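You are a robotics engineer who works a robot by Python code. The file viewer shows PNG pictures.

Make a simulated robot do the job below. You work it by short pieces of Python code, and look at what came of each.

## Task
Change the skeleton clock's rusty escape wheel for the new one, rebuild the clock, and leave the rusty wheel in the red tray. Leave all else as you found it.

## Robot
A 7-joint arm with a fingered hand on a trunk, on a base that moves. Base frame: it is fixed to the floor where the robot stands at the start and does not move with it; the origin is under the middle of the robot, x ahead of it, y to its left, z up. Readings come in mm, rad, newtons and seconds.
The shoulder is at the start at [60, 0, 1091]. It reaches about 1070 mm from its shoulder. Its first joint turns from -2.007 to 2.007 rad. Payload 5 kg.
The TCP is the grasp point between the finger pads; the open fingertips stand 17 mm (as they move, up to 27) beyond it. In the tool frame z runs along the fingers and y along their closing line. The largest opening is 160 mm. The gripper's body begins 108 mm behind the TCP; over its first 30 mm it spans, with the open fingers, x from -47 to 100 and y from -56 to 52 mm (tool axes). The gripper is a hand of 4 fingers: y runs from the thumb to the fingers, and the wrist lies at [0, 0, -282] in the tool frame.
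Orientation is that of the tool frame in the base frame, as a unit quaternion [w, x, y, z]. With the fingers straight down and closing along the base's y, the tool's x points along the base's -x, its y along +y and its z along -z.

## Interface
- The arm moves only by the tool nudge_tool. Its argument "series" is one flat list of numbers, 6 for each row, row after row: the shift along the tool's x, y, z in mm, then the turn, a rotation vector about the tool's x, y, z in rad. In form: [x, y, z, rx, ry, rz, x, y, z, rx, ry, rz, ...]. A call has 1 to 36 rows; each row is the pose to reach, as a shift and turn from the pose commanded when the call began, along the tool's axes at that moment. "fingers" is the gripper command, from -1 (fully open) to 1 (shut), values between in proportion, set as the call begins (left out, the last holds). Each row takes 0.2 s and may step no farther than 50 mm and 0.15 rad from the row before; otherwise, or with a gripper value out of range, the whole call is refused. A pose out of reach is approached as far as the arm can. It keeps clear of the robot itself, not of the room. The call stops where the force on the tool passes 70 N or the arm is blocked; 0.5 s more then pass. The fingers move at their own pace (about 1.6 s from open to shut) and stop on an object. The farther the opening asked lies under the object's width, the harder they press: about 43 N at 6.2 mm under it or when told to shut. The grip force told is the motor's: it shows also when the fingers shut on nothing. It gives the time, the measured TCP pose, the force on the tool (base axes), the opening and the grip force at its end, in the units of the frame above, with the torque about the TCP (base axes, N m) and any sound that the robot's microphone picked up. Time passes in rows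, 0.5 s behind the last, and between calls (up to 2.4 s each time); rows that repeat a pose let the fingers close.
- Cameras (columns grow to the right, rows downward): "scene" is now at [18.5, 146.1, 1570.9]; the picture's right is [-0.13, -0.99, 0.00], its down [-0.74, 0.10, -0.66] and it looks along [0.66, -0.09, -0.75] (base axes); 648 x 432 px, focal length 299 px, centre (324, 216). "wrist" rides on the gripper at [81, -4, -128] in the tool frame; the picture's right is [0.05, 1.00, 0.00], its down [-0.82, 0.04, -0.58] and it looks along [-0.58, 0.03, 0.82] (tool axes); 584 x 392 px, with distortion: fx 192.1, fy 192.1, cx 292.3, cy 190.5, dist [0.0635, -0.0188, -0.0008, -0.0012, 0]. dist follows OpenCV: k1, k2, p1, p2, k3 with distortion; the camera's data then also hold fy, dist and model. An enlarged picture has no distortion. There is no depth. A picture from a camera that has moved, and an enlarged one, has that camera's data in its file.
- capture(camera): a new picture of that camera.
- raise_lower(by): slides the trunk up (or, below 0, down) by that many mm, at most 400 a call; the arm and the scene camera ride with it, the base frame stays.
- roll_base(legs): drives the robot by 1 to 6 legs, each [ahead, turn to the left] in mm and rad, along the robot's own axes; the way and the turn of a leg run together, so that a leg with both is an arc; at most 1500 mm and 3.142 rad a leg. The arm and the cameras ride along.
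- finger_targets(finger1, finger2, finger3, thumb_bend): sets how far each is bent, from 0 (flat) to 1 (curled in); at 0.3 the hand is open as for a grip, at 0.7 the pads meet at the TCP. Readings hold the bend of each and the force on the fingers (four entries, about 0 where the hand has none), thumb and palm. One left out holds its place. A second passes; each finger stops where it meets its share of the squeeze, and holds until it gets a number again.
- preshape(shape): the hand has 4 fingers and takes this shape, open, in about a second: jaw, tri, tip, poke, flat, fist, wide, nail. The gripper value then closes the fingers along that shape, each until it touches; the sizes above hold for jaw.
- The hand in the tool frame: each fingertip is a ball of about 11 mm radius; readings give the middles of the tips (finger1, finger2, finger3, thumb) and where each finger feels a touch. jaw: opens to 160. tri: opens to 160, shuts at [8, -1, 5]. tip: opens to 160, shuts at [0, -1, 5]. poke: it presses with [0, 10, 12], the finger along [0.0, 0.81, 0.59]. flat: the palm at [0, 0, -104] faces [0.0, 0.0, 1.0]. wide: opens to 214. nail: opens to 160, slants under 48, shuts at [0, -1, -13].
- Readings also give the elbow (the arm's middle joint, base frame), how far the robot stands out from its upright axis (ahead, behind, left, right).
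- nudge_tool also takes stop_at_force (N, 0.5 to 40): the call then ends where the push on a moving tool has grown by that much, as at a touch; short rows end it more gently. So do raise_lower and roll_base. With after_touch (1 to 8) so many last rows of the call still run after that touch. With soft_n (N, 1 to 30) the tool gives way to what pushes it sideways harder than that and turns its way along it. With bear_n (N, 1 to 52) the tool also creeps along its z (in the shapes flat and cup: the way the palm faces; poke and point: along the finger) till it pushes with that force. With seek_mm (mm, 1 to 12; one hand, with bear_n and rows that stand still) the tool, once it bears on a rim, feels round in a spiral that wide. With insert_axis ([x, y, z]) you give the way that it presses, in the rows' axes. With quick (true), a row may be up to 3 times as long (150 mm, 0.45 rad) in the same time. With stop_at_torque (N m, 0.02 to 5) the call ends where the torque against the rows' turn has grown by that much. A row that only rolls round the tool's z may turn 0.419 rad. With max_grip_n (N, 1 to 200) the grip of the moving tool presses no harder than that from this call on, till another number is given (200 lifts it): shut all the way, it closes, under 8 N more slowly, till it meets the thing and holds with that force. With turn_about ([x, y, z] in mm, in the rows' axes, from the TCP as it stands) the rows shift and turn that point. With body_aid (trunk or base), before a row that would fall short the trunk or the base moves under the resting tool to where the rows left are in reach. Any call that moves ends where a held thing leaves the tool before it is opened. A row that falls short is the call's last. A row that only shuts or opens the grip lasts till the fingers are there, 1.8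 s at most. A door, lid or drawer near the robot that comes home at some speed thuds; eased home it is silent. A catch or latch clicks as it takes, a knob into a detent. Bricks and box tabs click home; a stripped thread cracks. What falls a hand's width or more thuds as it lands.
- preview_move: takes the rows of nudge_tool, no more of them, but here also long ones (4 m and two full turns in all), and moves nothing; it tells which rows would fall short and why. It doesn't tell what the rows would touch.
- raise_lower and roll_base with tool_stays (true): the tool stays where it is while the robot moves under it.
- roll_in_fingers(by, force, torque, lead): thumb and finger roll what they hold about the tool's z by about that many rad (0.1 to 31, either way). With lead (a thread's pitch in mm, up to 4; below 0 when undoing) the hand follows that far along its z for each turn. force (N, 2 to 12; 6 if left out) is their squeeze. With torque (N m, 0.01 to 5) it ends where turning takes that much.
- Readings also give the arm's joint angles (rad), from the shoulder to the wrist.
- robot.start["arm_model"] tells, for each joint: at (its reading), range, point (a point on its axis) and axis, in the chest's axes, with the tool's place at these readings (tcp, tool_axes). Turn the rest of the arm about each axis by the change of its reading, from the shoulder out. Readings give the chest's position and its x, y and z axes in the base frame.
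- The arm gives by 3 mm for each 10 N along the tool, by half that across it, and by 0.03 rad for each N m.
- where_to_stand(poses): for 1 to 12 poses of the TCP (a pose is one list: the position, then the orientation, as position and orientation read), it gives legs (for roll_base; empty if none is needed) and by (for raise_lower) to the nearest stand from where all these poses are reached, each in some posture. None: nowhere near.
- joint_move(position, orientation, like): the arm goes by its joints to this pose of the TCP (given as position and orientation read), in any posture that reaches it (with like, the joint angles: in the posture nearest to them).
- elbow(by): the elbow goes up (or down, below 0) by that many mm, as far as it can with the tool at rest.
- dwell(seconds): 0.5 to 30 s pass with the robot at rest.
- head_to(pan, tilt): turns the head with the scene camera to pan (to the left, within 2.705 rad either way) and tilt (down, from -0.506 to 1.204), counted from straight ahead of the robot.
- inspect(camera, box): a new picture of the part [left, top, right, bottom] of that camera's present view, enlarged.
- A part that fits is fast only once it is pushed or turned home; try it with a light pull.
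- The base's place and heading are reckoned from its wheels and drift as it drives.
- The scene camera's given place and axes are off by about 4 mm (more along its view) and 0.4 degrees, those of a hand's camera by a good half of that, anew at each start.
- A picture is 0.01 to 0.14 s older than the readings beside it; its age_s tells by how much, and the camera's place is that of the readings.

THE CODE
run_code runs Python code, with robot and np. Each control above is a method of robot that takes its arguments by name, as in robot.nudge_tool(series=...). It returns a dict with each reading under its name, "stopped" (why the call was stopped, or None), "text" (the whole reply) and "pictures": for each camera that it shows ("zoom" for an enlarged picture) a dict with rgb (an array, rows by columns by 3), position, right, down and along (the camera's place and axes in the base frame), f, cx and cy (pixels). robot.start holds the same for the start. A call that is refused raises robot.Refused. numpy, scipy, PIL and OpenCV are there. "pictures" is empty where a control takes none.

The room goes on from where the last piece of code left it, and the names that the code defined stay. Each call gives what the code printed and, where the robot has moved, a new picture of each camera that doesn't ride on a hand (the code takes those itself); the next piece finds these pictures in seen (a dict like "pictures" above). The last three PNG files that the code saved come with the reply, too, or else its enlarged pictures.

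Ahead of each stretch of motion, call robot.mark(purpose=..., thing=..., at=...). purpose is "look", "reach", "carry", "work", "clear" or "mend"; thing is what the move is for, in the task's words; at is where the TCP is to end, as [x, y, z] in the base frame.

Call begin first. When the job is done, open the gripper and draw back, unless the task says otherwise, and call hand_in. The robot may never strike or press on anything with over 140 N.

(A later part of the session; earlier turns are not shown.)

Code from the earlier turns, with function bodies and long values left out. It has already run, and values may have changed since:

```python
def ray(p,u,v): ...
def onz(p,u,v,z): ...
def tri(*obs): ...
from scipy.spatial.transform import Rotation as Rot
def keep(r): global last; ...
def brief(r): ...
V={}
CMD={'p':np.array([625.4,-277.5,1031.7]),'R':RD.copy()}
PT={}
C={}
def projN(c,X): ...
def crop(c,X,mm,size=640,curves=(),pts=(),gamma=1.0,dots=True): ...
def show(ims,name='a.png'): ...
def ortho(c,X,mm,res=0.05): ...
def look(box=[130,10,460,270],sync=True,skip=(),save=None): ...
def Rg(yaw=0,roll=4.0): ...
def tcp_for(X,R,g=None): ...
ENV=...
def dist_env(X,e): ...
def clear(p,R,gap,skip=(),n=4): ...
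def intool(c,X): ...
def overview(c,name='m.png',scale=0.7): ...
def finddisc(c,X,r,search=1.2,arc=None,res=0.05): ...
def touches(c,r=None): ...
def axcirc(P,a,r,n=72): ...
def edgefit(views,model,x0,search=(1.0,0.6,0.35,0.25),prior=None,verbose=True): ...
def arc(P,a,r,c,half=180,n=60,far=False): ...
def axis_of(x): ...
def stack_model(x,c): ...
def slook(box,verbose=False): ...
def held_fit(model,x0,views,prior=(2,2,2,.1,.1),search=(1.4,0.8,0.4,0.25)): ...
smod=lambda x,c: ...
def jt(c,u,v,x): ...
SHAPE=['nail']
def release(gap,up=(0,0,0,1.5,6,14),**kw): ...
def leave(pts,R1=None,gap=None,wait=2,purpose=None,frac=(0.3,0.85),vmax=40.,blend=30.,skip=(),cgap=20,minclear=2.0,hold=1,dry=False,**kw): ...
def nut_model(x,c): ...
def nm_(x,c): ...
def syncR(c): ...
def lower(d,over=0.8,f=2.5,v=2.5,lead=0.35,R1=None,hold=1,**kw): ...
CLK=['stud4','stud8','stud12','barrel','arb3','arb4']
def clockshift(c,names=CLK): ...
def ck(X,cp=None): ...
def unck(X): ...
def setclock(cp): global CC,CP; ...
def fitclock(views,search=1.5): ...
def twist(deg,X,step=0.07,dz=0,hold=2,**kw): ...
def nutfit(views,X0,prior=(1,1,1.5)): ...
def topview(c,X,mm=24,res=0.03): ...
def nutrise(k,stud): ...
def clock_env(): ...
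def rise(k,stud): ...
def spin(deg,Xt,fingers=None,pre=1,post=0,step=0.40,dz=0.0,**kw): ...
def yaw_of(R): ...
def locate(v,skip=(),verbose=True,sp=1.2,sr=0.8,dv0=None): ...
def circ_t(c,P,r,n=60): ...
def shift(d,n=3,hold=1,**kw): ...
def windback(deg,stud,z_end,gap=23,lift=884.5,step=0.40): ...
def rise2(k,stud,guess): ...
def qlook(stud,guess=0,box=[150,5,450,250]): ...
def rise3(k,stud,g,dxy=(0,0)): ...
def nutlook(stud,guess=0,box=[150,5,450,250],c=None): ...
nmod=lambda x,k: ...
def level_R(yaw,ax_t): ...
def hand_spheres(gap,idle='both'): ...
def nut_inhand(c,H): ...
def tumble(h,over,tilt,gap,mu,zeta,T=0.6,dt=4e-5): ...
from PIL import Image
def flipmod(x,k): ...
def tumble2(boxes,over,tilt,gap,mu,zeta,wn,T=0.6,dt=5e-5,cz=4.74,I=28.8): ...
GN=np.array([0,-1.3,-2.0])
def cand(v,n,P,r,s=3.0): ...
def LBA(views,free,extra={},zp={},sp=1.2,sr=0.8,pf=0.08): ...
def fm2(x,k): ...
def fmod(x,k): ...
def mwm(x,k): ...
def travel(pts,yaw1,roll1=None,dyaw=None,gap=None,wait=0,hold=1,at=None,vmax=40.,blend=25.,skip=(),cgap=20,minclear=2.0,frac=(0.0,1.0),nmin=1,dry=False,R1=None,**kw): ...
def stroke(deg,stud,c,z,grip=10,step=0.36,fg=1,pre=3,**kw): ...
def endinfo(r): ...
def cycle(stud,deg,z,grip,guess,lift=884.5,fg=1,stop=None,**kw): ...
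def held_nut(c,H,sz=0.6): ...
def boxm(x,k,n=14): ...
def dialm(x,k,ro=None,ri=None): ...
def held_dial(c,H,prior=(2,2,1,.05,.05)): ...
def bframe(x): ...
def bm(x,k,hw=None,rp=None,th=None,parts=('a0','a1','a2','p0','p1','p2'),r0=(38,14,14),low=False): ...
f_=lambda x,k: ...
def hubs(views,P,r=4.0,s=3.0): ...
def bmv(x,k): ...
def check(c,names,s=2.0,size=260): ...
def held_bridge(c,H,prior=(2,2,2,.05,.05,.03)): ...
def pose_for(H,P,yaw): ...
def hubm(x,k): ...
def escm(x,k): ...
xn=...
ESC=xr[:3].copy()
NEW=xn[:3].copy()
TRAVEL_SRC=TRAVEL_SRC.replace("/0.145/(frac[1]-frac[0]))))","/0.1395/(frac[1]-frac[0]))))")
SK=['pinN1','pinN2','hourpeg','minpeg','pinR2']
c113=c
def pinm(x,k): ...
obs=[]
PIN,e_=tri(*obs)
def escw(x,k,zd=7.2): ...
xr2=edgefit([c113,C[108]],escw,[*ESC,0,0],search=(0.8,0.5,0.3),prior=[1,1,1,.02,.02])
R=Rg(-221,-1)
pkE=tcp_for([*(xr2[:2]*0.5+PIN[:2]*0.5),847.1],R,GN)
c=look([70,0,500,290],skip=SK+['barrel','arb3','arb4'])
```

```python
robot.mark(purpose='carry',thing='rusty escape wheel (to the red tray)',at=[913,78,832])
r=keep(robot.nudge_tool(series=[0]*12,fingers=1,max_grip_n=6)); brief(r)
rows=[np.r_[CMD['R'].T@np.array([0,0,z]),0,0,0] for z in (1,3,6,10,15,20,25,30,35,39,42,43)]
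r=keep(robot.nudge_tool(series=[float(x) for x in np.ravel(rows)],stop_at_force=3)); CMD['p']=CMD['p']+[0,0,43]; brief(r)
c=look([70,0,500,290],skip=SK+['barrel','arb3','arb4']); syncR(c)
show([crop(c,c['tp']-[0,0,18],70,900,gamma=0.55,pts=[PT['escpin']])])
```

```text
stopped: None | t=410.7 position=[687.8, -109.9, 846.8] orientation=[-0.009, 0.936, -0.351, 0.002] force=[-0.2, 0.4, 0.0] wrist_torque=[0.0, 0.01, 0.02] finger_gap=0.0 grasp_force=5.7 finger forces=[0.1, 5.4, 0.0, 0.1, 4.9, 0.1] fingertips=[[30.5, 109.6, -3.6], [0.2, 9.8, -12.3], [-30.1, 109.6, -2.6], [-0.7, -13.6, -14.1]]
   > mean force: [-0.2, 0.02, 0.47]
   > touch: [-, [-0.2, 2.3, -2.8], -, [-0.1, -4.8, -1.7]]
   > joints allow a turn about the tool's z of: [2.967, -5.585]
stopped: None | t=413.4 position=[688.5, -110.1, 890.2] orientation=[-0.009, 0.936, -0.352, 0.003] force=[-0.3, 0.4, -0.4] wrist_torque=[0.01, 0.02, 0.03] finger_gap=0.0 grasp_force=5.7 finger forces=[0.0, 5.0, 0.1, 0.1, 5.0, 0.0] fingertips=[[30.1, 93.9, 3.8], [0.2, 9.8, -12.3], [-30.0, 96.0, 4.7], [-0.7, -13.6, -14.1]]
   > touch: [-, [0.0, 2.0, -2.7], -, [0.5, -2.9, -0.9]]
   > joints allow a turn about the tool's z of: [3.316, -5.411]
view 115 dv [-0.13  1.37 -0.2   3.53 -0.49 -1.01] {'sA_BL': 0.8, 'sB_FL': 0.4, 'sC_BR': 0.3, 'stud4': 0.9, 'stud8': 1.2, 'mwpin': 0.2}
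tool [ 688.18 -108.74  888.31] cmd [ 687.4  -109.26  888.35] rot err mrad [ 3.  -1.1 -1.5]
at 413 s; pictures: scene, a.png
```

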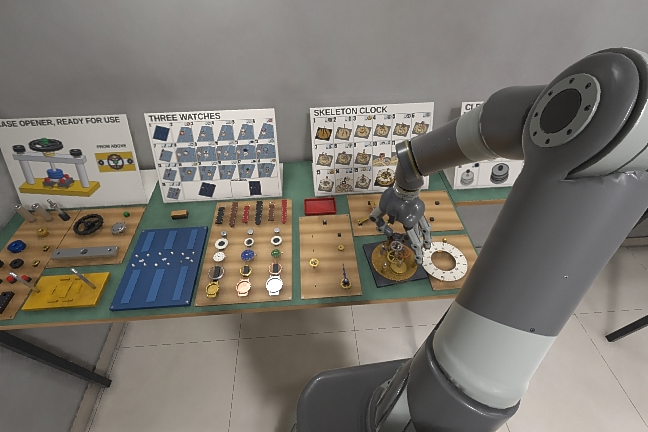

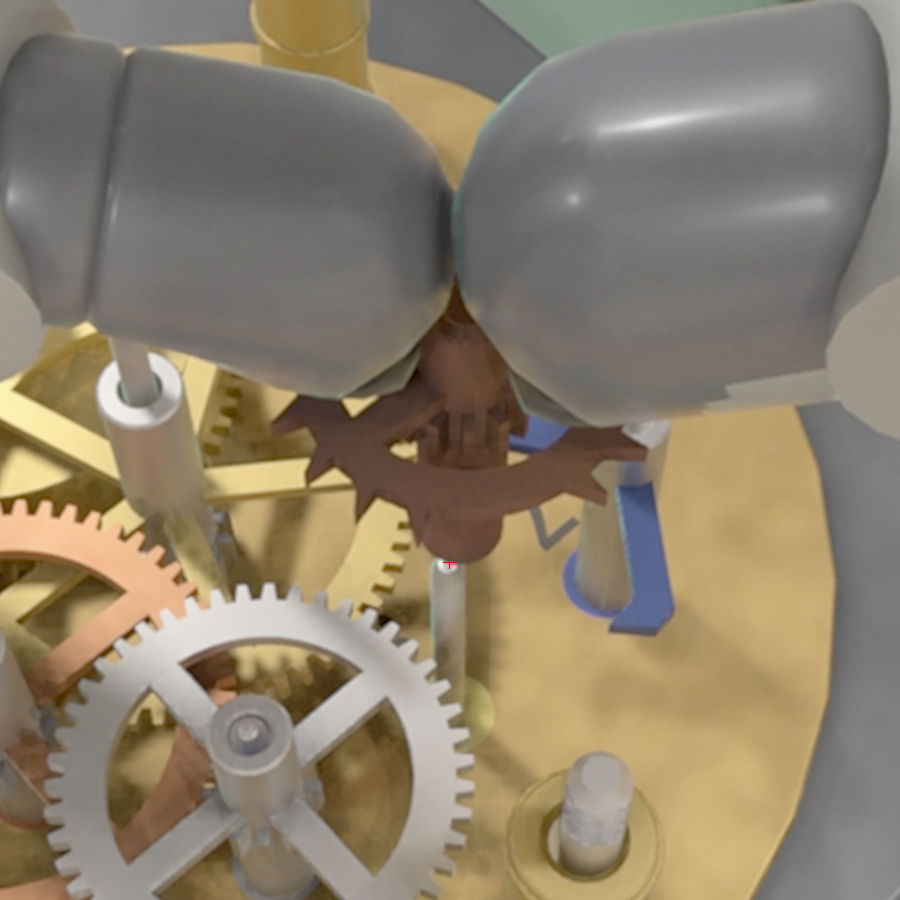

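```python
c115=c
def sil(P,a,r,k,t0,t1,n=30):
    d=k['position']-P; e=np.cross(a,d); e/=np.linalg.norm(e); t=np.linspace(t0,t1,n)[:,None]; return [P-a*t+e*r,P-a*t-e*r]
def newm(x,k):
    P=np.array(x[:3]); a=np.array([0,0,1.]); L,zd,ri,rt=x[3:7]
    return [arc(P,a,2.0,k),arc(P-a*zd,a,ri,k,70),arc(P-a*zd,a,ri,k,60,far=True),arc(P-a*L,a,rt,k,80)]+sil(P,a,rt,k,1,5)+sil(P,a,rt,k,24,33)
y=edgefit([C[57]],newm,[*NEW,34.9,7.1,9.5,3.6],search=(0.8,0.5,0.3),prior=[.2,.2,.2,2,1,1,.5]); EW=y[3:].copy()
im0=crop(C[57],np.r_[y[:2],820],45,600,newm(y,C[57]),gamma=0.8)
def hw(x,k):
    P=np.array(x[:3]); a=axis_of(x); L,zd,ri,rt=EW
    if V[k['v']]['cam']=='wrist': return [arc(P-a*zd,a,ri,k,62),arc(P-a*L,a,rt,k,85)]+sil(P,a,rt,k,31,34.5,14)+sil(P,a,rt,k,15.5,19,14)
    return [arc(P-a*L,a,rt,k,85)]+sil(P,a,rt,k,27,34.5,20)
P0=c['tp']+c['tR']@np.array([0,-1.2,-4.2]); xh=edgefit([c],hw,[*P0,0,0],search=(1.4,0.8,0.5,0.3),prior=[.7,.7,.3,.08,.08]); print('top in tool',intool(c,xh[:3]).round(2),'axis in tool',np.degrees(c['tR'].T@axis_of(xh))[:2].round(2))
s=slook([365,215,425,275]); im2=crop(s,xh[:3]-[0,0,20],70,600,hw(xh,s),gamma=0.6)
show([im0,crop(c,xh[:3]-[0,0,18],40,600,hw(xh,c),gamma=0.5),im2])
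st=slook([295,185,350,225]); o,g=ortho(st,[914,72,818],160,0.25); Image.fromarray(o).save('m.png')
```

```text
edgefit [668.822 119.808 837.292  35.43    6.975   9.555   3.633] inliers 267 of 367
edgefit [ 6.89210e+02 -1.08113e+02  8.92495e+02  1.90000e-02 -4.00000e-03] inliers 112 of 181
top in tool [ 0.35 -1.24 -4.16] axis in tool [ 0.77 -1.73]
at 413 s; pictures: a.png, m.png
```

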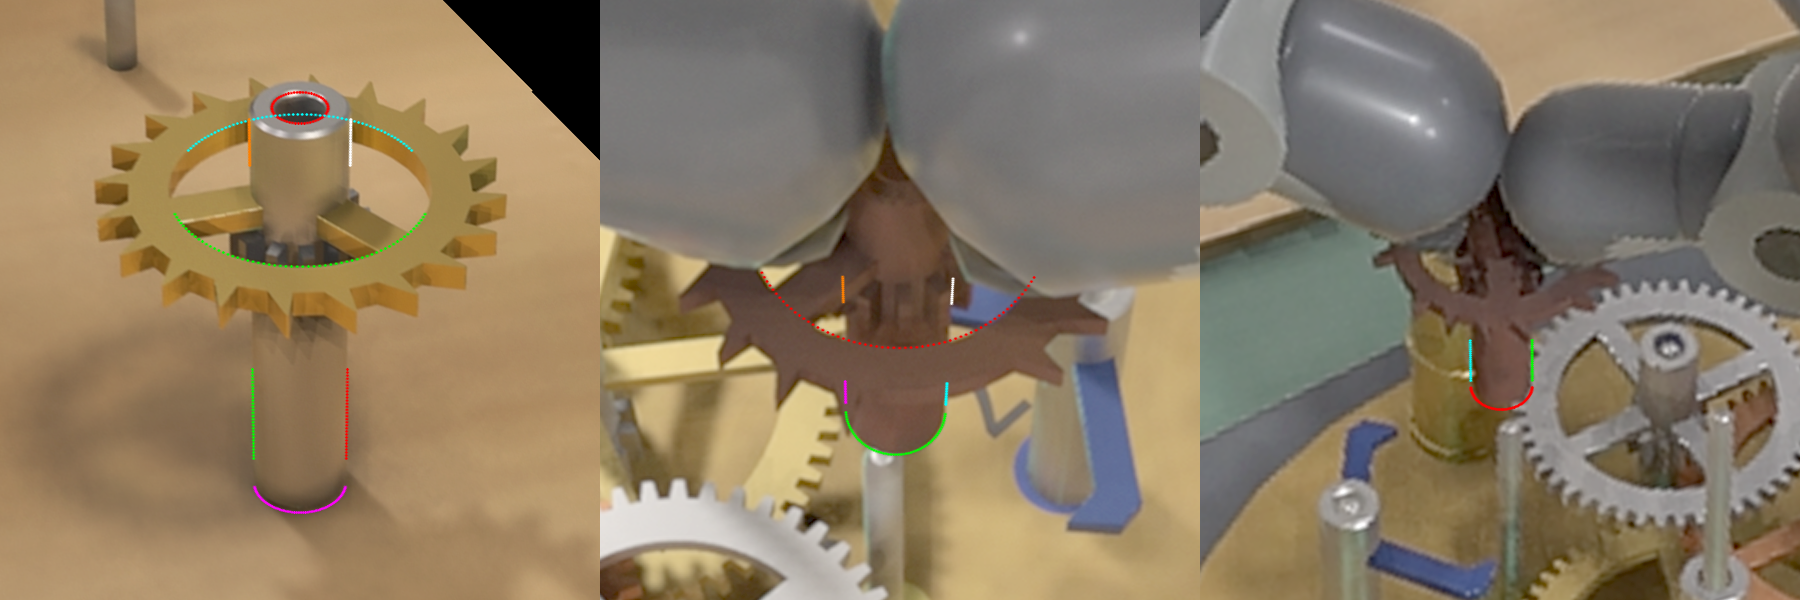

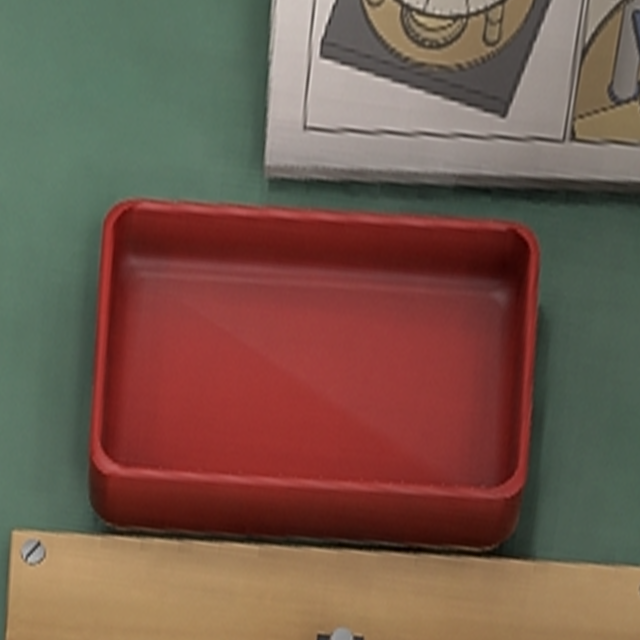

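```python
sc=slook([295,90,460,225]); print(sc['rgb'].shape,sc['position']); Image.fromarray(sc['rgb']).save('a.png')
```

```text
(812, 992, 3) [ 199.44310634  149.86417879 1571.19302089]
at 413 s; pictures: a.png
```

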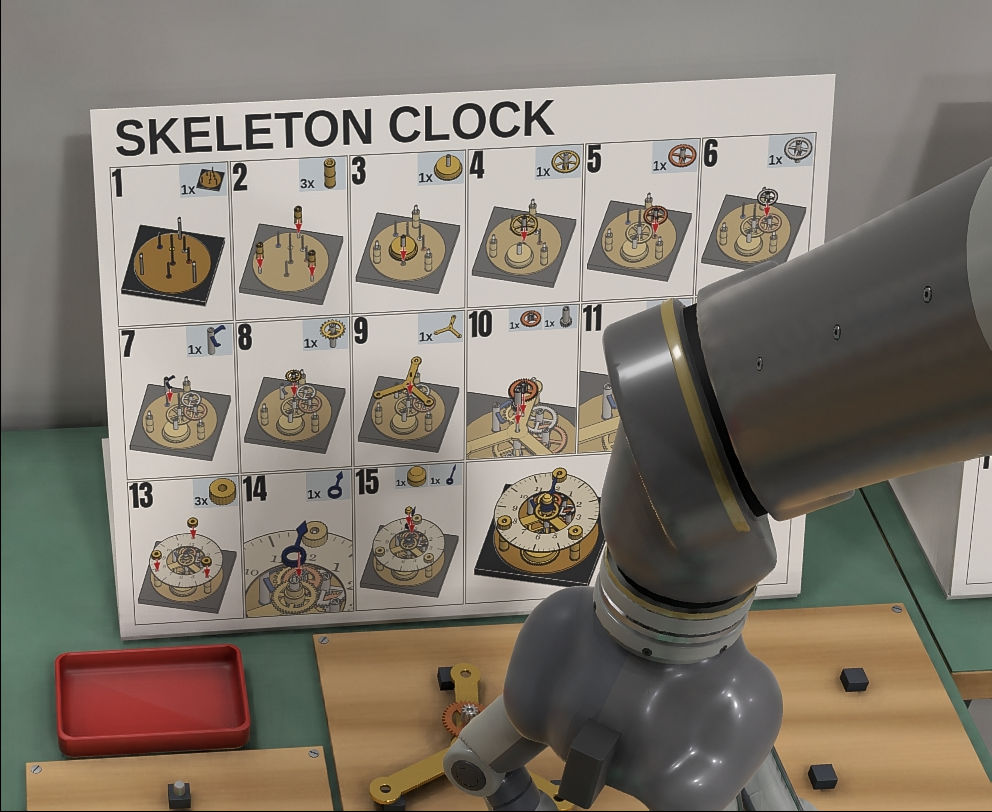

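```python
BLc=onz(sc,121,638,799); BRc=onz(sc,801,595,799); e=(BRc-BLc)/np.linalg.norm(BRc-BLc)
def corner(u,v,B):
    o,d=ray(sc,u,v); t=((B-o)@e)/(d@e); return o+d*t
TRc=corner(835,74,BRc); TLc=corner(90,110,BLc); print(BLc.round(0),BRc.round(0),TLc.round(0),TRc.round(0))
up=TRc-BRc; print('lean',np.degrees(np.arctan2(np.hypot(*up[:2]),up[2])))
nC=np.cross(e,up); nC/=np.linalg.norm(nC); nC*=np.sign(-nC[0])
for yaw in (-221,-200,-180):
    R=Rg(yaw,-1); p=np.array([908,80,830.])
    print(yaw,sorted([(round(float((p+R@s_-BLc)@nC-r_),0),nm) for s_,r_,nm in hand_spheres(0) if (p+R@s_-BLc)@e>-r_])[:2])
```

```text
[971.  84. 799.] [ 951. -338.  799.] [1132.   77. 1055.] [1104. -345. 1060.]
lean 30.429692965384525
-221 [(49.0, 'cam'), (51.0, 'thumb')]
-200 [(37.0, 'cam'), (54.0, 'idle')]
-180 [(25.0, 'idle'), (28.0, 'idle')]
at 413 s; pictures: none, as the robot has not moved
```

```python
ENV['card']=('box',957,1100,-345,88,797,850); ENV['card2']=('box',987,1100,-345,88,797,900); ENV['card3']=('box',1016,1150,-345,88,797,1080); ENV['tray']=('box',872,943,18,129,797,821)
HW=dict(top=intool(c,xh[:3]),ax=c['tR'].T@axis_of(xh)); HW['bot']=HW['top']-35.2*HW['ax']
R=Rot.from_euler('x',-14,degrees=True).as_matrix()@Rg(-221,-1); pk=tcp_for([906,63,799.5],R,HW['bot']); print(pk,clear(pk,R,0,('tray',)))
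robot.mark(purpose='carry',thing='rusty escape wheel (to the red tray)',at=pk.round(1).tolist())
travel([CMD['p']+[4,6,22],[800,-10,908],pk+[0,0,52],pk+[0,0,9]],-221,R1=R,cgap=0,hold=0,frac=(0.2,0.85),blend=30,vmax=40,skip=('tray','stack'))
r=lower([0,0,-9],over=4,f=1.5,v=3)
c=look([130,20,460,280],skip=SK+CLK); show([crop(c,[906,70,810],110,800,gamma=0.7)])
```

```text
[905.62069845  69.89646725 829.74367521] [(('thumb', 'card'), np.float64(12.1)), (('cam', 'card3'), np.float64(13.9)), (('idle', 'bridgep'), np.float64(24.1)), (('thumb', 'card2'), np.float64(32.1))]
13 rows; turn 0 clearance [(('cam', 'card3'), 13.9), (('thumb', 'card'), 14.3), (('idle', 'stud4'), 17.1), (('idle', 'pillar4'), 25.9)]
stopped: None | t=416.5 position=[904.4, 69.5, 839.3] orientation=[0.108, 0.931, -0.345, 0.045] force=[-0.4, 0.2, -0.2] wrist_torque=[-0.03, -0.01, -0.03] finger_gap=0.0 grasp_force=6.2 finger forces=[0.1, 5.0, 0.0, 0.1, 5.0, 0.0] fingertips=[[30.1, 93.9, 3.8], [0.2, 9.8, -12.3], [-30.0, 96.0, 4.7], [-0.7, -13.6, -14.1]]
   > touch: [-, [0.4, 1.3, -2.6], -, [0.1, -3.7, -1.8]]
   > joints allow a turn about the tool's z of: [0.524, -5.411]
stopped: stopped in row 3: the force on the tool changed by as much as was asked; the commanded pose now lies on the row's line, as far along as the tool got | t=417.6 position=[903.6, 69.8, 835.7] orientation=[0.108, 0.931, -0.345, 0.045] force=[-0.3, -0.2, -0.3] wrist_torque=[-0.01, 0.05, 0.01] finger_gap=0.0 grasp_force=6.6 finger forces=[0.1, 5.0, 0.0, 0.1, 5.1, 0.1] fingertips=[[30.1, 93.9, 3.8], [0.2, 9.8, -12.3], [-30.0, 96.0, 4.7], [-0.7, -13.6, -14.1]]
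   > touch: [-, [0.0, 2.2, -2.5], -, [-0.4, -4.0, -2.9]]
   > joints allow a turn about the tool's z of: [0.524, -5.411]
   > stopped in row 3: the force on the tool changed by as much as was asked; the commanded pose now lies on the row's line, as far along as the tool got
view 119 dv [ 0.66  3.33 -0.78  0.05 -0.1  -0.27] {'sB_FL': 0.4, 'sC_BL': 0.5, 'sC_BR': 0.5, 'pinL1': 0.7}
tool [904.34  71.24 832.61] cmd [905.62  69.9  825.74] rot err mrad [-2.4  0.2  3.7]
at 418 s; pictures: scene, a.png
```

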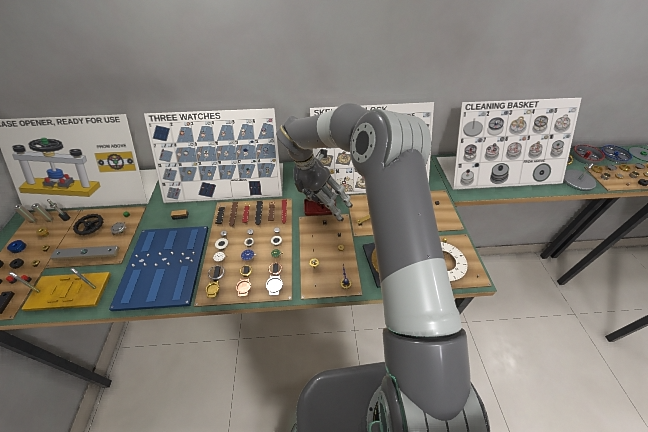

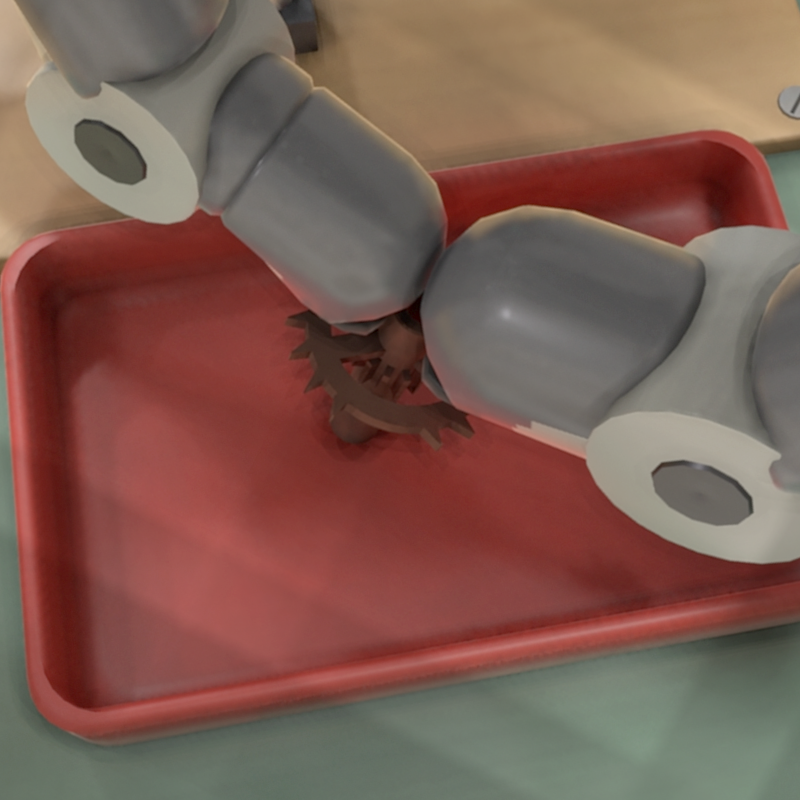

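```python
syncR(c); NEW=np.array([668.8,119.8,837.3])
R=Rg(-221,-1.3); pkN=tcp_for(NEW-[0,0,2.3],R,GN)
robot.mark(purpose='reach',thing='new escape wheel',at=pkN.round(1).tolist())
travel([CMD['p']+[0,0,38],[780,100,880],pkN+[0,0,36],pkN+[0,0,9]],-221,-1.3,gap=11,wait=2,cgap=11,hold=2,frac=(0.15,0.75),blend=22,vmax=40,skip=('tray',))
c=look([70,0,500,290],skip=SK+CLK); syncR(c)
def escw(x,k):
    P=np.array(x[:3]); a=axis_of(x); L,zd,ri,rt=EW
    return [arc(P,a,2.0,k),arc(P,a,3.5,k,70,far=True),arc(P-a*zd,a,ri,k,70,n=70),arc(P-a*zd,a,ri,k,35,far=True,n=40)]
xn=edgefit([c,C[57]],escw,[*NEW,0,0],search=(1.4,0.8,0.5,0.3),prior=[1,1,1,.02,.02]); xn1=edgefit([c],escw,xn,search=(0.5,0.3),prior=[1,1,.1,.005,.005]); print(intool(c,xn1[:3]))
st=slook([295,185,350,225]); show([crop(c,NEW-[0,0,8],50,600,escw(xn1,c),gamma=0.7),crop(st,[907,73,805],130,600,gamma=0.7)])
```

```text
16 rows; turn 0 clearance [(('idle', 'blade'), -3.2), (('idle', 'parked'), 1.2), (('thumb', 'newtube'), 9.5), (('finger', 'newtube'), 9.8)]
Traceback (most recent call last):
  File "code164", line 5, in <module>
    travel([CMD['p']+[0,0,38],[780,100,880],pkN+[0,0,36],pkN+[0,0,9]],-221,-1.3,gap=11,wait=2,cgap=11,hold=2,frac=(0.15,0.75),blend=22,vmax=40,skip=('tray',))
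    ~~~~~~^^^^^^^^^^^^^^^^^^^^^^^^^^^^^^^^^^^^^^^^^^^^^^^^^^^^^^^^^^^^^^^^^^^^^^^^^^^^^^^^^^^^^^^^^^^^^^^^^^^^^^^^^^^^^^^^^^^^^^^^^^^^^^^^^^^^^^^^^^^^^^^^^^^^
AssertionError: too close
at 418 s; pictures: none, as the robot has not moved
```

```python
IDLE=['both']; _hs=hand_spheres
def hand_spheres(gap,idle=None):
    S=_hs(gap)
    if SHAPE[0]=='jaw' or IDLE[0]=='both': return S
    S=[s_ for s_ in S if s_[2]!='idle']
    for sx in (30,-30):
        for P in ([(sx,125,-15),(sx,108,-30),(sx,80,-62),(sx,40,-104)],)+(([(sx,110,-3.5),(sx,100,-24),(sx,76,-60),(sx,40,-104)],) if IDLE[0]=='half' else ()):
            for a,b,ra,rb in zip(P[:-1],P[1:],[11.5,13,17],[13,17,20]):
                for t in np.linspace(0,1,5): S.append((np.array(a)*(1-t)+np.array(b)*t,ra*(1-t)+rb*t,'idle'))
    return S
IDLE[0]='half'; print(clear(pkN,R,11,('newtube',)))
travel([CMD['p']+[0,0,38],[780,100,880],pkN+[0,0,36],pkN+[0,0,9]],-221,-1.3,gap=11,wait=2,cgap=11,hold=2,frac=(0.15,0.75),blend=22,vmax=40,skip=('tray',))
c=look([70,0,500,290],skip=SK+CLK); syncR(c)
def escw(x,k):
    P=np.array(x[:3]); a=axis_of(x); L,zd,ri,rt=EW
    return [arc(P,a,2.0,k),arc(P,a,3.5,k,70,far=True),arc(P-a*zd,a,ri,k,70,n=70),arc(P-a*zd,a,ri,k,35,far=True,n=40)]
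xn=edgefit([c,C[57]],escw,[*NEW,0,0],search=(1.4,0.8,0.5,0.3),prior=[1,1,1,.02,.02]); xn1=edgefit([c],escw,xn,search=(0.5,0.3),prior=[1,1,.1,.005,.005]); print(intool(c,xn1[:3]))
st=slook([295,185,350,225]); show([crop(c,NEW-[0,0,8],50,600,escw(xn1,c),gamma=0.7),crop(st,[907,73,805],130,600,gamma=0.7)])
```

```text
[(('idle', 'parked'), np.float64(-0.5)), (('finger', 'newwheel'), np.float64(2.8)), (('thumb', 'newwheel'), np.float64(3.0)), (('idle', 'blade'), np.float64(6.4))]
16 rows; turn 0 clearance [(('idle', 'parked'), 6.1), (('thumb', 'newtube'), 9.5), (('finger', 'newtube'), 9.8), (('idle', 'blade'), 11.1)]
stopped: None | t=421.8 position=[666.8, 116.2, 842.9] orientation=[-0.008, 0.936, -0.352, 0.002] force=[0.1, 0.6, 0.4] wrist_torque=[0.01, 0.03, 0.0] finger_gap=10.7 grasp_force=0.0 finger forces=[0.0, 0.0, 0.1, 0.1, 0.1, 0.1] fingertips=[[29.7, 125.0, -15.1], [-0.3, 15.9, -11.4], [-29.6, 123.5, -14.7], [0.0, -17.6, -13.2]]
   > mean force: [0.24, 0.11, -0.1]
   > joints allow a turn about the tool's z of: [2.443, -6.109]
view 120 dv [ 0.91  3.38  0.92 -0.62 -1.38 -0.79] {'sC_FL': 0.7, 'sC_FR': 0.2, 'pinR3': 0.7, 'pinL1': 0.3, 'pinL2': 0.5, 'pinL4': 1.1}
tool [666.79 119.05 840.9 ] cmd [667.98 118.85 841.97] rot err mrad [-2.5  4.9 -1.6]
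edgefit [ 6.69882e+02  1.19412e+02  8.38042e+02 -1.40000e-02  1.40000e-02] inliers 310 of 465
edgefit [6.69573e+02 1.19695e+02 8.37125e+02 2.00000e-03 6.00000e-03] inliers 174 of 235
[ 1.67786629 -2.2470742   3.8096432 ]
at 422 s; pictures: scene, a.png
```

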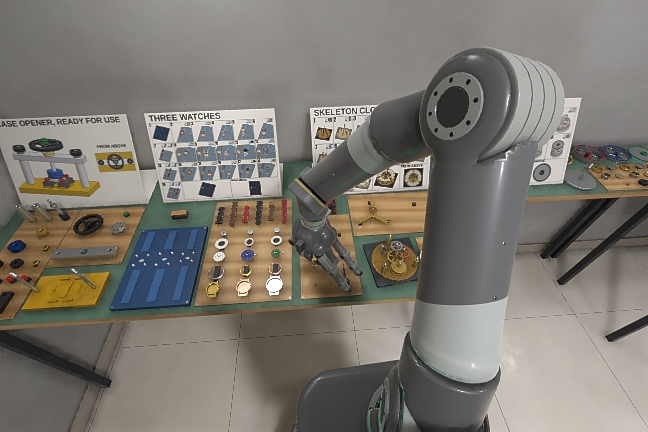

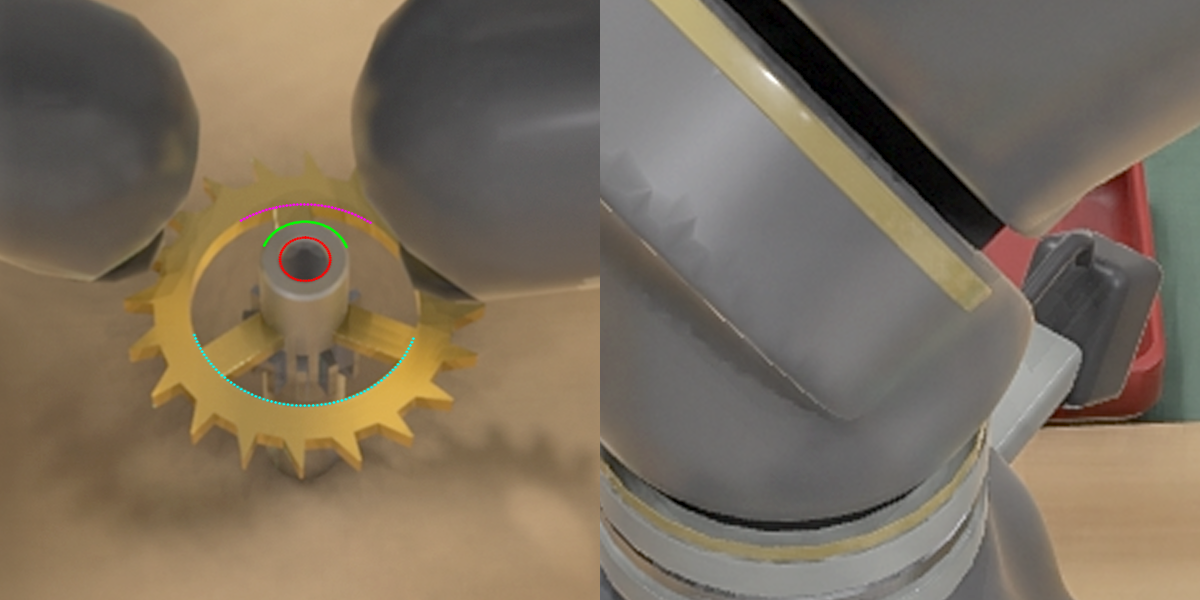

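```python
NEW=np.array([669.75,119.55,837.5]); pkN=tcp_for(NEW-[0,0,2.3],R,GN); print(pkN-CMD['p'])
r=lower(pkN-CMD['p'],over=0,f=2.0,v=3,R1=R,hold=0)
c=look([70,0,500,290],skip=SK+CLK); syncR(c)
xn1=edgefit([c],escw,[*NEW,0,0],search=(0.8,0.5,0.3),prior=[1,1,.5,.005,.005]); print(intool(c,xn1[:3])); cN=c
show([crop(c,NEW-[0,0,8],50,600,escw(xn1,c),gamma=0.7)])
```

```text
[ 2.1342256  -0.44608238 -7.7268556 ]
stopped: None | t=422.9 position=[668.8, 115.2, 836.7] orientation=[-0.008, 0.938, -0.347, 0.006] force=[-0.5, 0.5, 0.4] wrist_torque=[-0.03, 0.01, -0.01] finger_gap=10.7 grasp_force=0.0 finger forces=[0.0, 0.0, 0.1, 0.0, 0.1, 0.0] fingertips=[[29.7, 125.0, -15.1], [-0.3, 15.9, -11.4], [-29.6, 123.5, -14.7], [0.0, -17.6, -13.2]]
   > joints allow a turn about the tool's z of: [2.269, -6.109]
view 122 dv [ 0.76  3.28  0.54 -0.45 -1.21 -1.07] {'sC_FL': 0.4, 'sC_FR': 0.1, 'pinR3': 0.7, 'pinL1': 0.4, 'pinL2': 0.5, 'pinL4': 1.2}
tool [669.37 117.37 833.91] cmd [668.93 118.6  833.17] rot err mrad [-4.3 -3.4  7.1]
edgefit [ 6.69342e+02  1.19827e+02  8.36712e+02  1.00000e-03 -0.00000e+00] inliers 148 of 235
[-1.6040108  -1.90526579 -2.76639513]
at 423 s; pictures: scene, a.png
```

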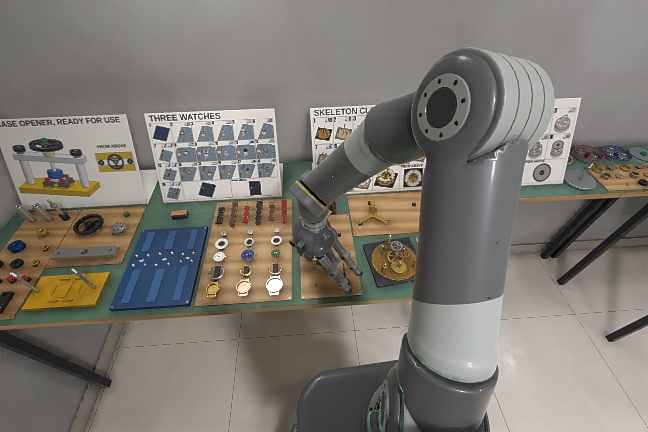

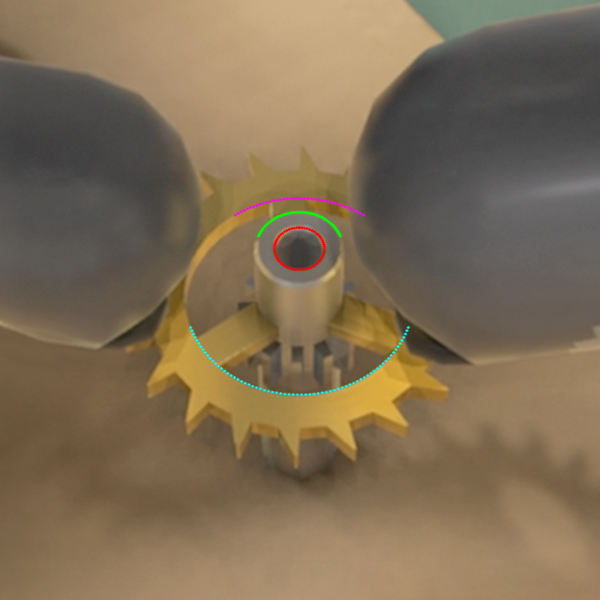

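```python
syncR(c); shift(CMD['R']@np.array([-1.2,-0.6,1.0]),n=2,hold=0)
c=look([70,0,500,290],skip=SK+CLK); syncR(c); xn1=edgefit([c],escw,[669.6,119.6,837.3,0,0],search=(0.8,0.5,0.3),prior=[1,1,.08,.005,.005]); T0=intool(c,xn1[:3]); print('tube top in tool',T0.round(2))
assert abs(T0[0])<1.2 and abs(T0[1]+1.3)<1.2 and -5.2<T0[2]<-3.4
robot.mark(purpose='carry',thing='new escape wheel (to its arbor)',at=pkE.round(1).tolist())
rows=[np.r_[CMD['R'].T@np.array([0,0,z]),0,0,0] for z in (0,0,2,7,14,22,30,36,38)]
r=keep(robot.nudge_tool(series=[float(x) for x in np.ravel(rows)],fingers=1,max_grip_n=6)); CMD['p']=CMD['p']+[0,0,38]; brief(r)
c=look([70,0,500,290],skip=SK+CLK); syncR(c)
def hw(x,k):
    P=np.array(x[:3]); a=axis_of(x); L,zd,ri,rt=EW; L=35.1
    if V[k['v']]['cam']=='wrist': return [arc(P-a*zd,a,ri,k,48),arc(P-a*L,a,rt,k,85)]+sil(P,a,rt,k,32,34.7,12)
    return [arc(P-a*L,a,rt,k,85)]+sil(P,a,rt,k,27,34.5,20)
P0=c['tp']+c['tR']@np.r_[T0[0],-1.25,T0[2]]; xh=edgefit([c],hw,[*P0,0,0],search=(1.4,0.8,0.5,0.3),prior=[.5,.5,.2,.08,.08]); HW=dict(top=intool(c,xh[:3]),ax=c['tR'].T@axis_of(xh)); HW['bot']=HW['top']-35.1*HW['ax']; print(HW)
s=slook([295,225,345,285]); show([crop(c,xh[:3]-[0,0,18],40,700,hw(xh,c),gamma=0.6),crop(s,xh[:3]-[0,0,20],70,700,hw(xh,s),gamma=0.7)])
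```

```text
view 123 dv [ 0.47  2.57 -0.5  -0.74 -0.85 -0.21] {'sC_FL': 0.7, 'sC_FR': 0.3, 'pinR3': 0.4, 'pinL1': 0.2, 'pinL2': 0.5, 'pinL4': 1.2}
tool [668.7  118.69 832.93] cmd [668.87 118.62 832.92] rot err mrad [ 0.3 -0.8  0. ]
edgefit [ 6.69400e+02  1.19778e+02  8.36845e+02  1.00000e-03 -0.00000e+00] inliers 162 of 235
tube top in tool [-0.15 -1.37 -3.88]
stopped: None | t=426.4 position=[669.3, 117.1, 872.6] orientation=[-0.009, 0.938, -0.347, 0.007] force=[-0.1, 1.0, -0.6] wrist_torque=[0.01, 0.0, -0.02] finger_gap=0.0 grasp_force=5.6 finger forces=[0.0, 5.0, 0.1, 0.1, 5.2, 0.0] fingertips=[[30.1, 95.1, 4.1], [-0.1, 9.7, -11.5], [-30.5, 95.0, 4.5], [-0.2, -12.6, -14.0]]
   > touch: [-, [0.4, 1.6, -2.3], -, [-0.2, -4.6, -1.7]]
   > joints allow a turn about the tool's z of: [2.443, -6.109]
view 124 dv [-0.41  1.25  0.88 -0.2  -0.48  0.09] {'sC_FL': 1.1, 'pinR3': 0.4, 'pinL1': 0.3, 'pinL2': 0.3}
tool [668.96 119.16 871.06] cmd [668.7  118.69 870.93] rot err mrad [ 1.4 -0.4 -0.1]
edgefit [6.70324e+02 1.20190e+02 8.74962e+02 1.20000e-02 1.60000e-02] inliers 87 of 149
{'top': array([ 0.38306481, -1.76321377, -3.85930274]), 'ax': array([ 0.00399905, -0.04394616, -0.9990259 ]), 'bot': array([ 0.2426982 , -0.22070345, 31.20650623])}
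at 426 s; pictures: scene, a.png
```

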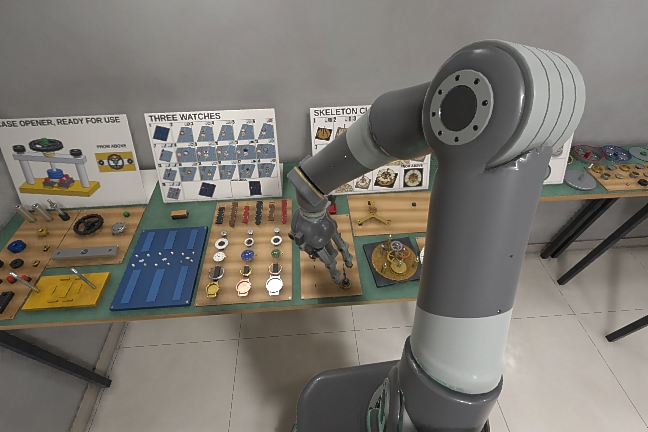

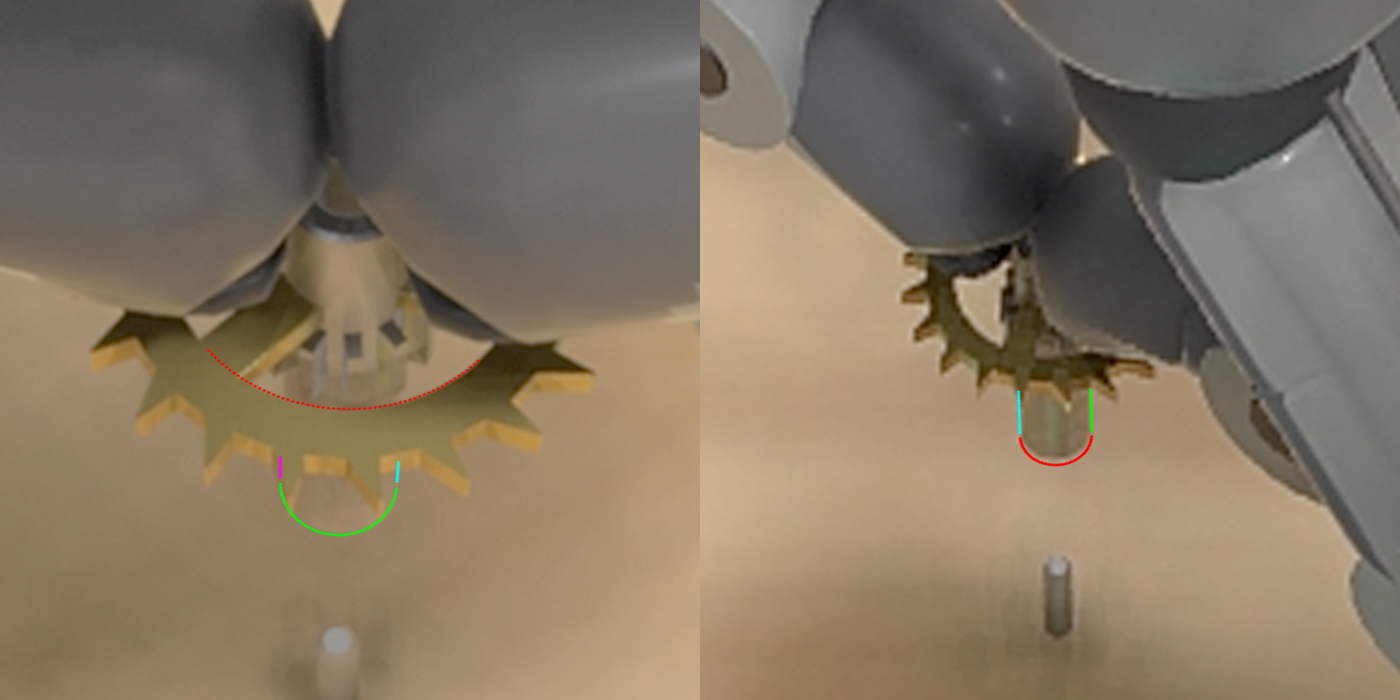

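```python
IDLE[0]='both'; del ENV['newwheel'],ENV['newtube']; ENV['pinL3']=('cyl',669.4,119.8,2,802,814.6)
R=level_R(-221,HW['ax']); pk=tcp_for(PT['escpin']+[0,0,7],R,HW['bot']); print(pk)
travel([[673,70,908],[688,-80,910],pk+[0,0,12],pk],-221,R1=R,cgap=0,hold=2,frac=(0.1,0.8),blend=25,vmax=36)
c=look([70,0,500,290],skip=SK+['barrel','arb3','arb4']); syncR(c); s=slook([365,215,425,275])
def held_wheel(views,H,prior=(.4,.4,.25,.03,.03)):
    c=views[0]; a=c['tR']@H['ax']; x=edgefit(views,hw,np.r_[c['tp']+c['tR']@H['top'],a[:2]/a[2]],search=(0.9,0.6,0.4,0.3),prior=prior)
    H2=dict(top=intool(c,x[:3]),ax=c['tR'].T@axis_of(x)); H2['bot']=H2['top']-35.1*H2['ax']; print('top',H2['top'].round(2),'bot',H2['bot'].round(2),'tilt',np.degrees(x[3:]).round(2),'bottom - pin',(x[:3]-35.1*axis_of(x)-PT['escpin']).round(2)); return x,H2
xh,H1=held_wheel([c],HW); xh2,H2=held_wheel([c,s],HW)
for k in (c,s): X,sc_=finddisc(k,PT['escpin'],0.85,1.2,res=0.04); print('pin seen off by',(X-PT['escpin']).round(2),round(sc_,2))
show([crop(k,PT['escpin']+[0,0,14],m_,800,hw(xh2,k)+pinm([*PT['escpin'],0.85],k),gamma=0.7) for k,m_ in ((c,32),(s,45))])
```

```text
[ 686.57830043 -109.56031928  887.76543824]
13 rows; turn 0 clearance [(('idle', 'stack'), 10.9), (('finger', 'stack'), 13.0), (('idle', 'stud4'), 15.2), (('idle', 'pillar4'), 22.3)]
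stopped: None | t=429.2 position=[687.9, -112.7, 890.6] orientation=[-0.018, 0.936, -0.351, 0.009] force=[-0.5, -0.6, -1.2] wrist_torque=[0.01, -0.02, 0.02] finger_gap=0.0 grasp_force=6.3 finger forces=[0.0, 4.8, 0.0, 0.0, 5.1, 0.0] fingertips=[[30.1, 95.1, 4.1], [-0.1, 9.7, -11.5], [-30.5, 95.0, 4.5], [-0.2, -12.6, -14.0]]
   > mean force: [0.45, 0.01, -0.39]
   > touch: [-, [0.1, 1.7, -2.2], -, [0.7, -4.3, -2.1]]
   > joints allow a turn about the tool's z of: [3.316, -5.411]
view 126 dv [-0.42  1.48 -0.13  4.21  0.34 -2.4 ] {'sA_BL': 0.9, 'sB_FL': 0.3, 'sC_BR': 0.2, 'stud4': 1.4, 'stud8': 0.6, 'stud12': 0.9, 'mwpin': 0.3}
tool [ 687.29 -111.14  887.54] cmd [ 686.58 -109.56  887.77] rot err mrad [ 3.3  2.2 -4.9]
edgefit [ 6.88646e+02 -1.10224e+02  8.91494e+02 -1.00000e-03 -6.00000e-03] inliers 119 of 149
top [ 0.41 -1.76 -3.88] bot [ 0.28 -0.37 31.19] tilt [-0.04 -0.37] bottom - pin [ 0.77 -1.4   6.79]
edgefit [ 6.88779e+02 -1.10337e+02  8.91813e+02 -0.00000e+00 -8.00000e-03] inliers 201 of 249
top [ 0.59 -1.78 -4.2 ] bot [ 0.4  -0.44 30.87] tilt [-0.03 -0.49] bottom - pin [ 0.9  -1.44  7.11]
Traceback (most recent call last):
  File "code168", line 10, in <module>
    for k in (c,s): X,sc_=finddisc(k,PT['escpin'],0.85,1.2,res=0.04); print('pin seen off by',(X-PT['escpin']).round(2),round(sc_,2))
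                                                                                               ~^~~~~~~~~~~~~
TypeError: unsupported operand type(s) for -: 'NoneType' and 'float'
at 429 s; pictures: scene, 2747_zoom.png, 2748_zoom.png, 2750_zoom.png
```

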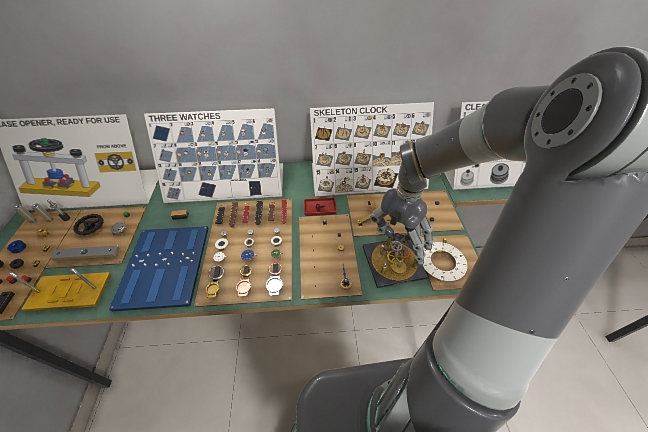

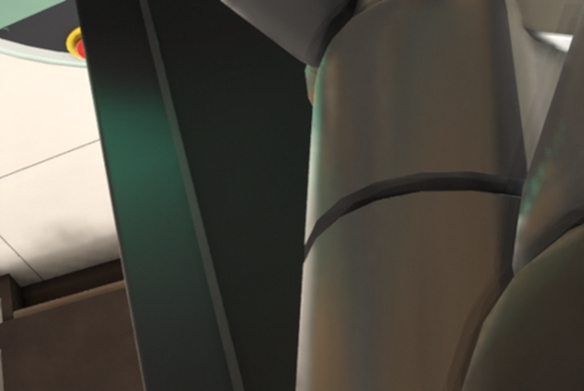

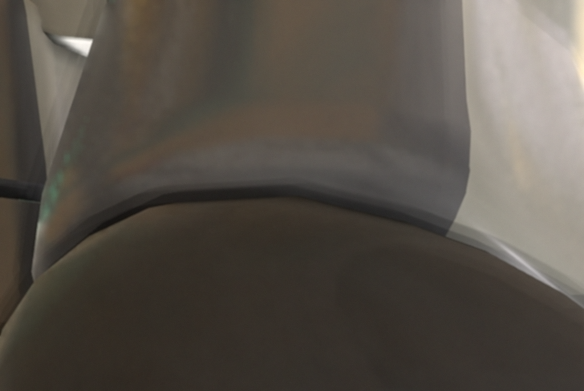

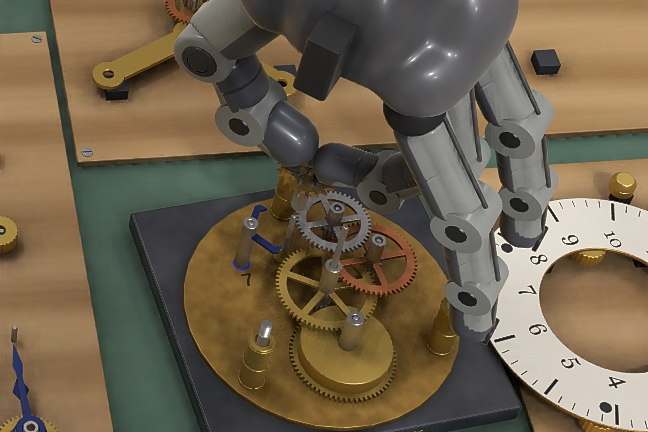

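```python
def pinoff(k,P=None,r=0.85):
    P=PT['escpin'] if P is None else P
    X,sc_=finddisc(k,P,r,1.2,res=0.04); print('pin seen off by',None if X is None else (X-P).round(2),round(sc_,2))
pinoff(c); pinoff(s)
show([crop(k,PT['escpin']+[0,0,14],m_,800,hw(xh2,k)+pinm([*PT['escpin'],0.85],k),gamma=0.7) for k,m_ in ((c,32),(s,45))])
```

```text
pin seen off by None 0
pin seen off by [-0.54  0.09  0.  ] 0.28
at 429 s; pictures: a.png
```

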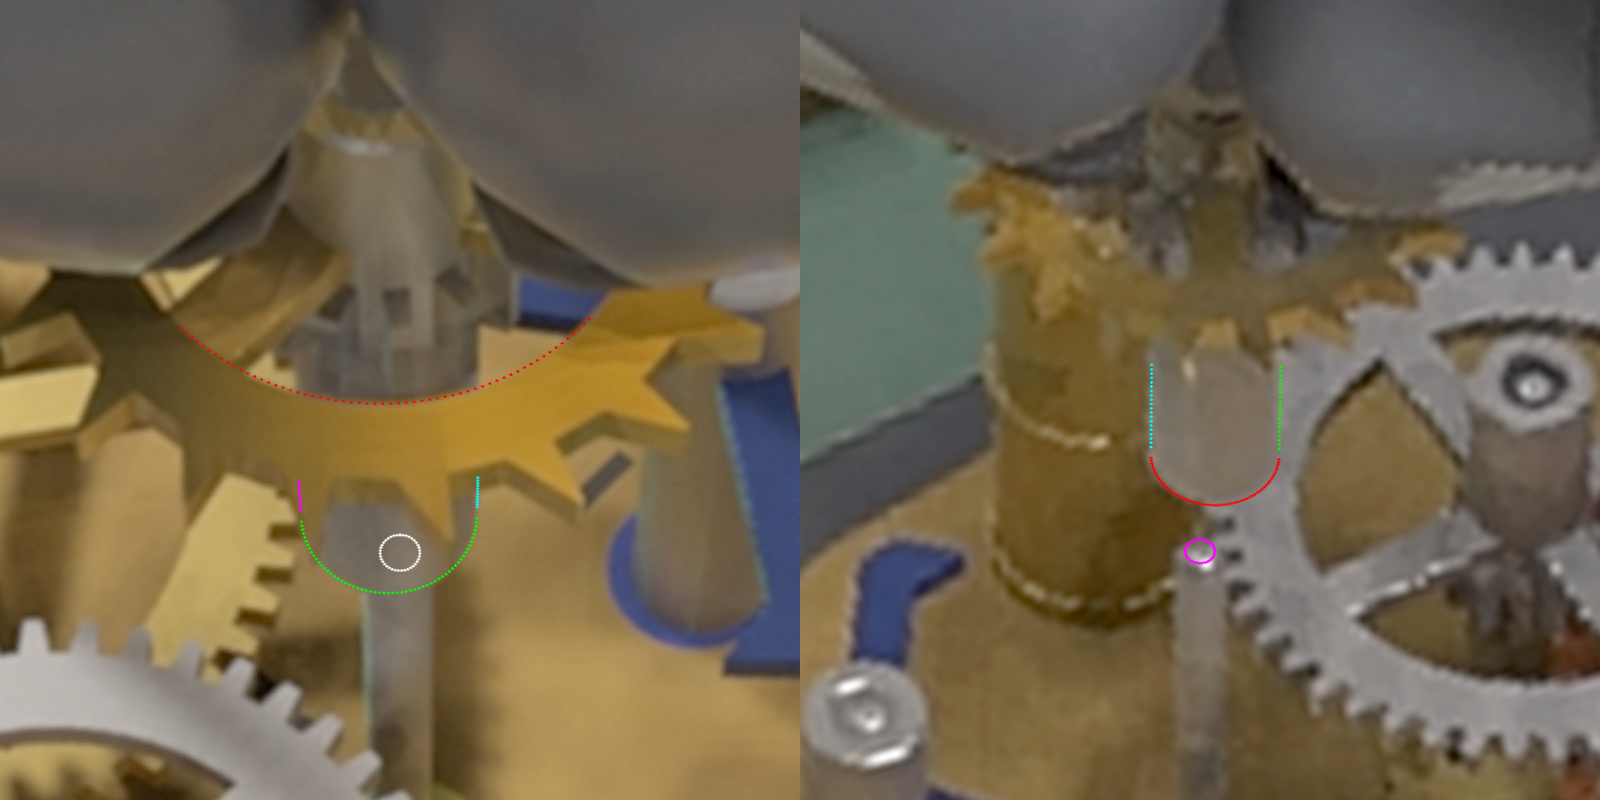

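```python
HW=dict(top=(H1['top']+H2['top'])/2,ax=(H1['ax']+H2['ax'])/2); HW['bot']=HW['top']-35.1*HW['ax']
R=level_R(-221,HW['ax']); pk=tcp_for(PT['escpin']+[0,0,1.8],R,HW['bot'])
lower(pk-CMD['p'],over=0,f=1.5,v=2,R1=R,hold=1,lead=0.5)
def servo_wheel():
    global HW
    c=look([70,0,500,290],skip=SK+['barrel','arb3','arb4']); syncR(c); s=slook([365,215,425,275])
    xh,H1=held_wheel([c],HW); xh2,H2=held_wheel([c,s],HW)
    pm=lambda x,k:sil(np.r_[x[:2],849.6],np.array([0,0,1.]),1.45,k,9 if k is c else 5,20,30)
    for k in (c,s):
        y=edgefit([k],pm,PT['escpin'][:2],search=(0.8,0.5,0.3),prior=[.5,.5],verbose=False); print('  arbor shaft off by',(y-PT['escpin'][:2]).round(2))
    show([crop(k,PT['escpin']+[0,0,8],m_,800,hw(xh2,k)+pm(PT['escpin'],k),gamma=0.7) for k,m_ in ((c,32),(s,45))]); return c,s,xh,xh2
c,s,xh,xh2=servo_wheel()
```

```text
stopped: None | t=430.7 position=[684.7, -109.4, 884.7] orientation=[-0.015, 0.937, -0.349, 0.009] force=[-0.3, 0.2, -0.5] wrist_torque=[0.04, 0.05, 0.01] finger_gap=0.0 grasp_force=6.2 finger forces=[0.0, 5.0, 0.0, 0.0, 4.6, 0.0] fingertips=[[30.2, 93.6, 5.2], [-0.4, 8.9, -10.4], [-30.5, 95.0, 4.5], [-0.2, -12.6, -14.0]]
   > touch: [-, [0.5, 1.4, -2.5], -, [0.3, -4.9, -2.7]]
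   > joints allow a turn about the tool's z of: [3.316, -5.411]
view 128 dv [-0.71  2.06  0.38  3.92  0.01 -1.38] {'sA_BL': 0.9, 'sB_FL': 0.3, 'sC_BR': 0.3, 'stud4': 1.2, 'stud8': 1.0, 'stud12': 0.5, 'mwpin': 0.2}
tool [ 685.13 -108.88  882.68] cmd [ 686.48 -109.5   882.39] rot err mrad [0.9 0.7 2.6]
edgefit [ 6.86532e+02 -1.08159e+02  8.86776e+02  1.80000e-02 -2.10000e-02] inliers 81 of 149
top [ 0.6  -1.62 -4.04] bot [-0.48 -0.4  31.03] tilt [ 1.02 -1.21] bottom - pin [-1.99  1.18  2.09]
edgefit [ 6.86495e+02 -1.08133e+02  8.86704e+02  1.60000e-02 -2.00000e-02] inliers 105 of 249
top [ 0.56 -1.62 -3.96] bot [-0.46 -0.41 31.1 ] tilt [ 0.93 -1.17] bottom - pin [-1.97  1.18  2.02]
  arbor shaft off by [ 0.35 -0.33]
  arbor shaft off by [0.04 0.07]
at 431 s; pictures: scene, a.png
```

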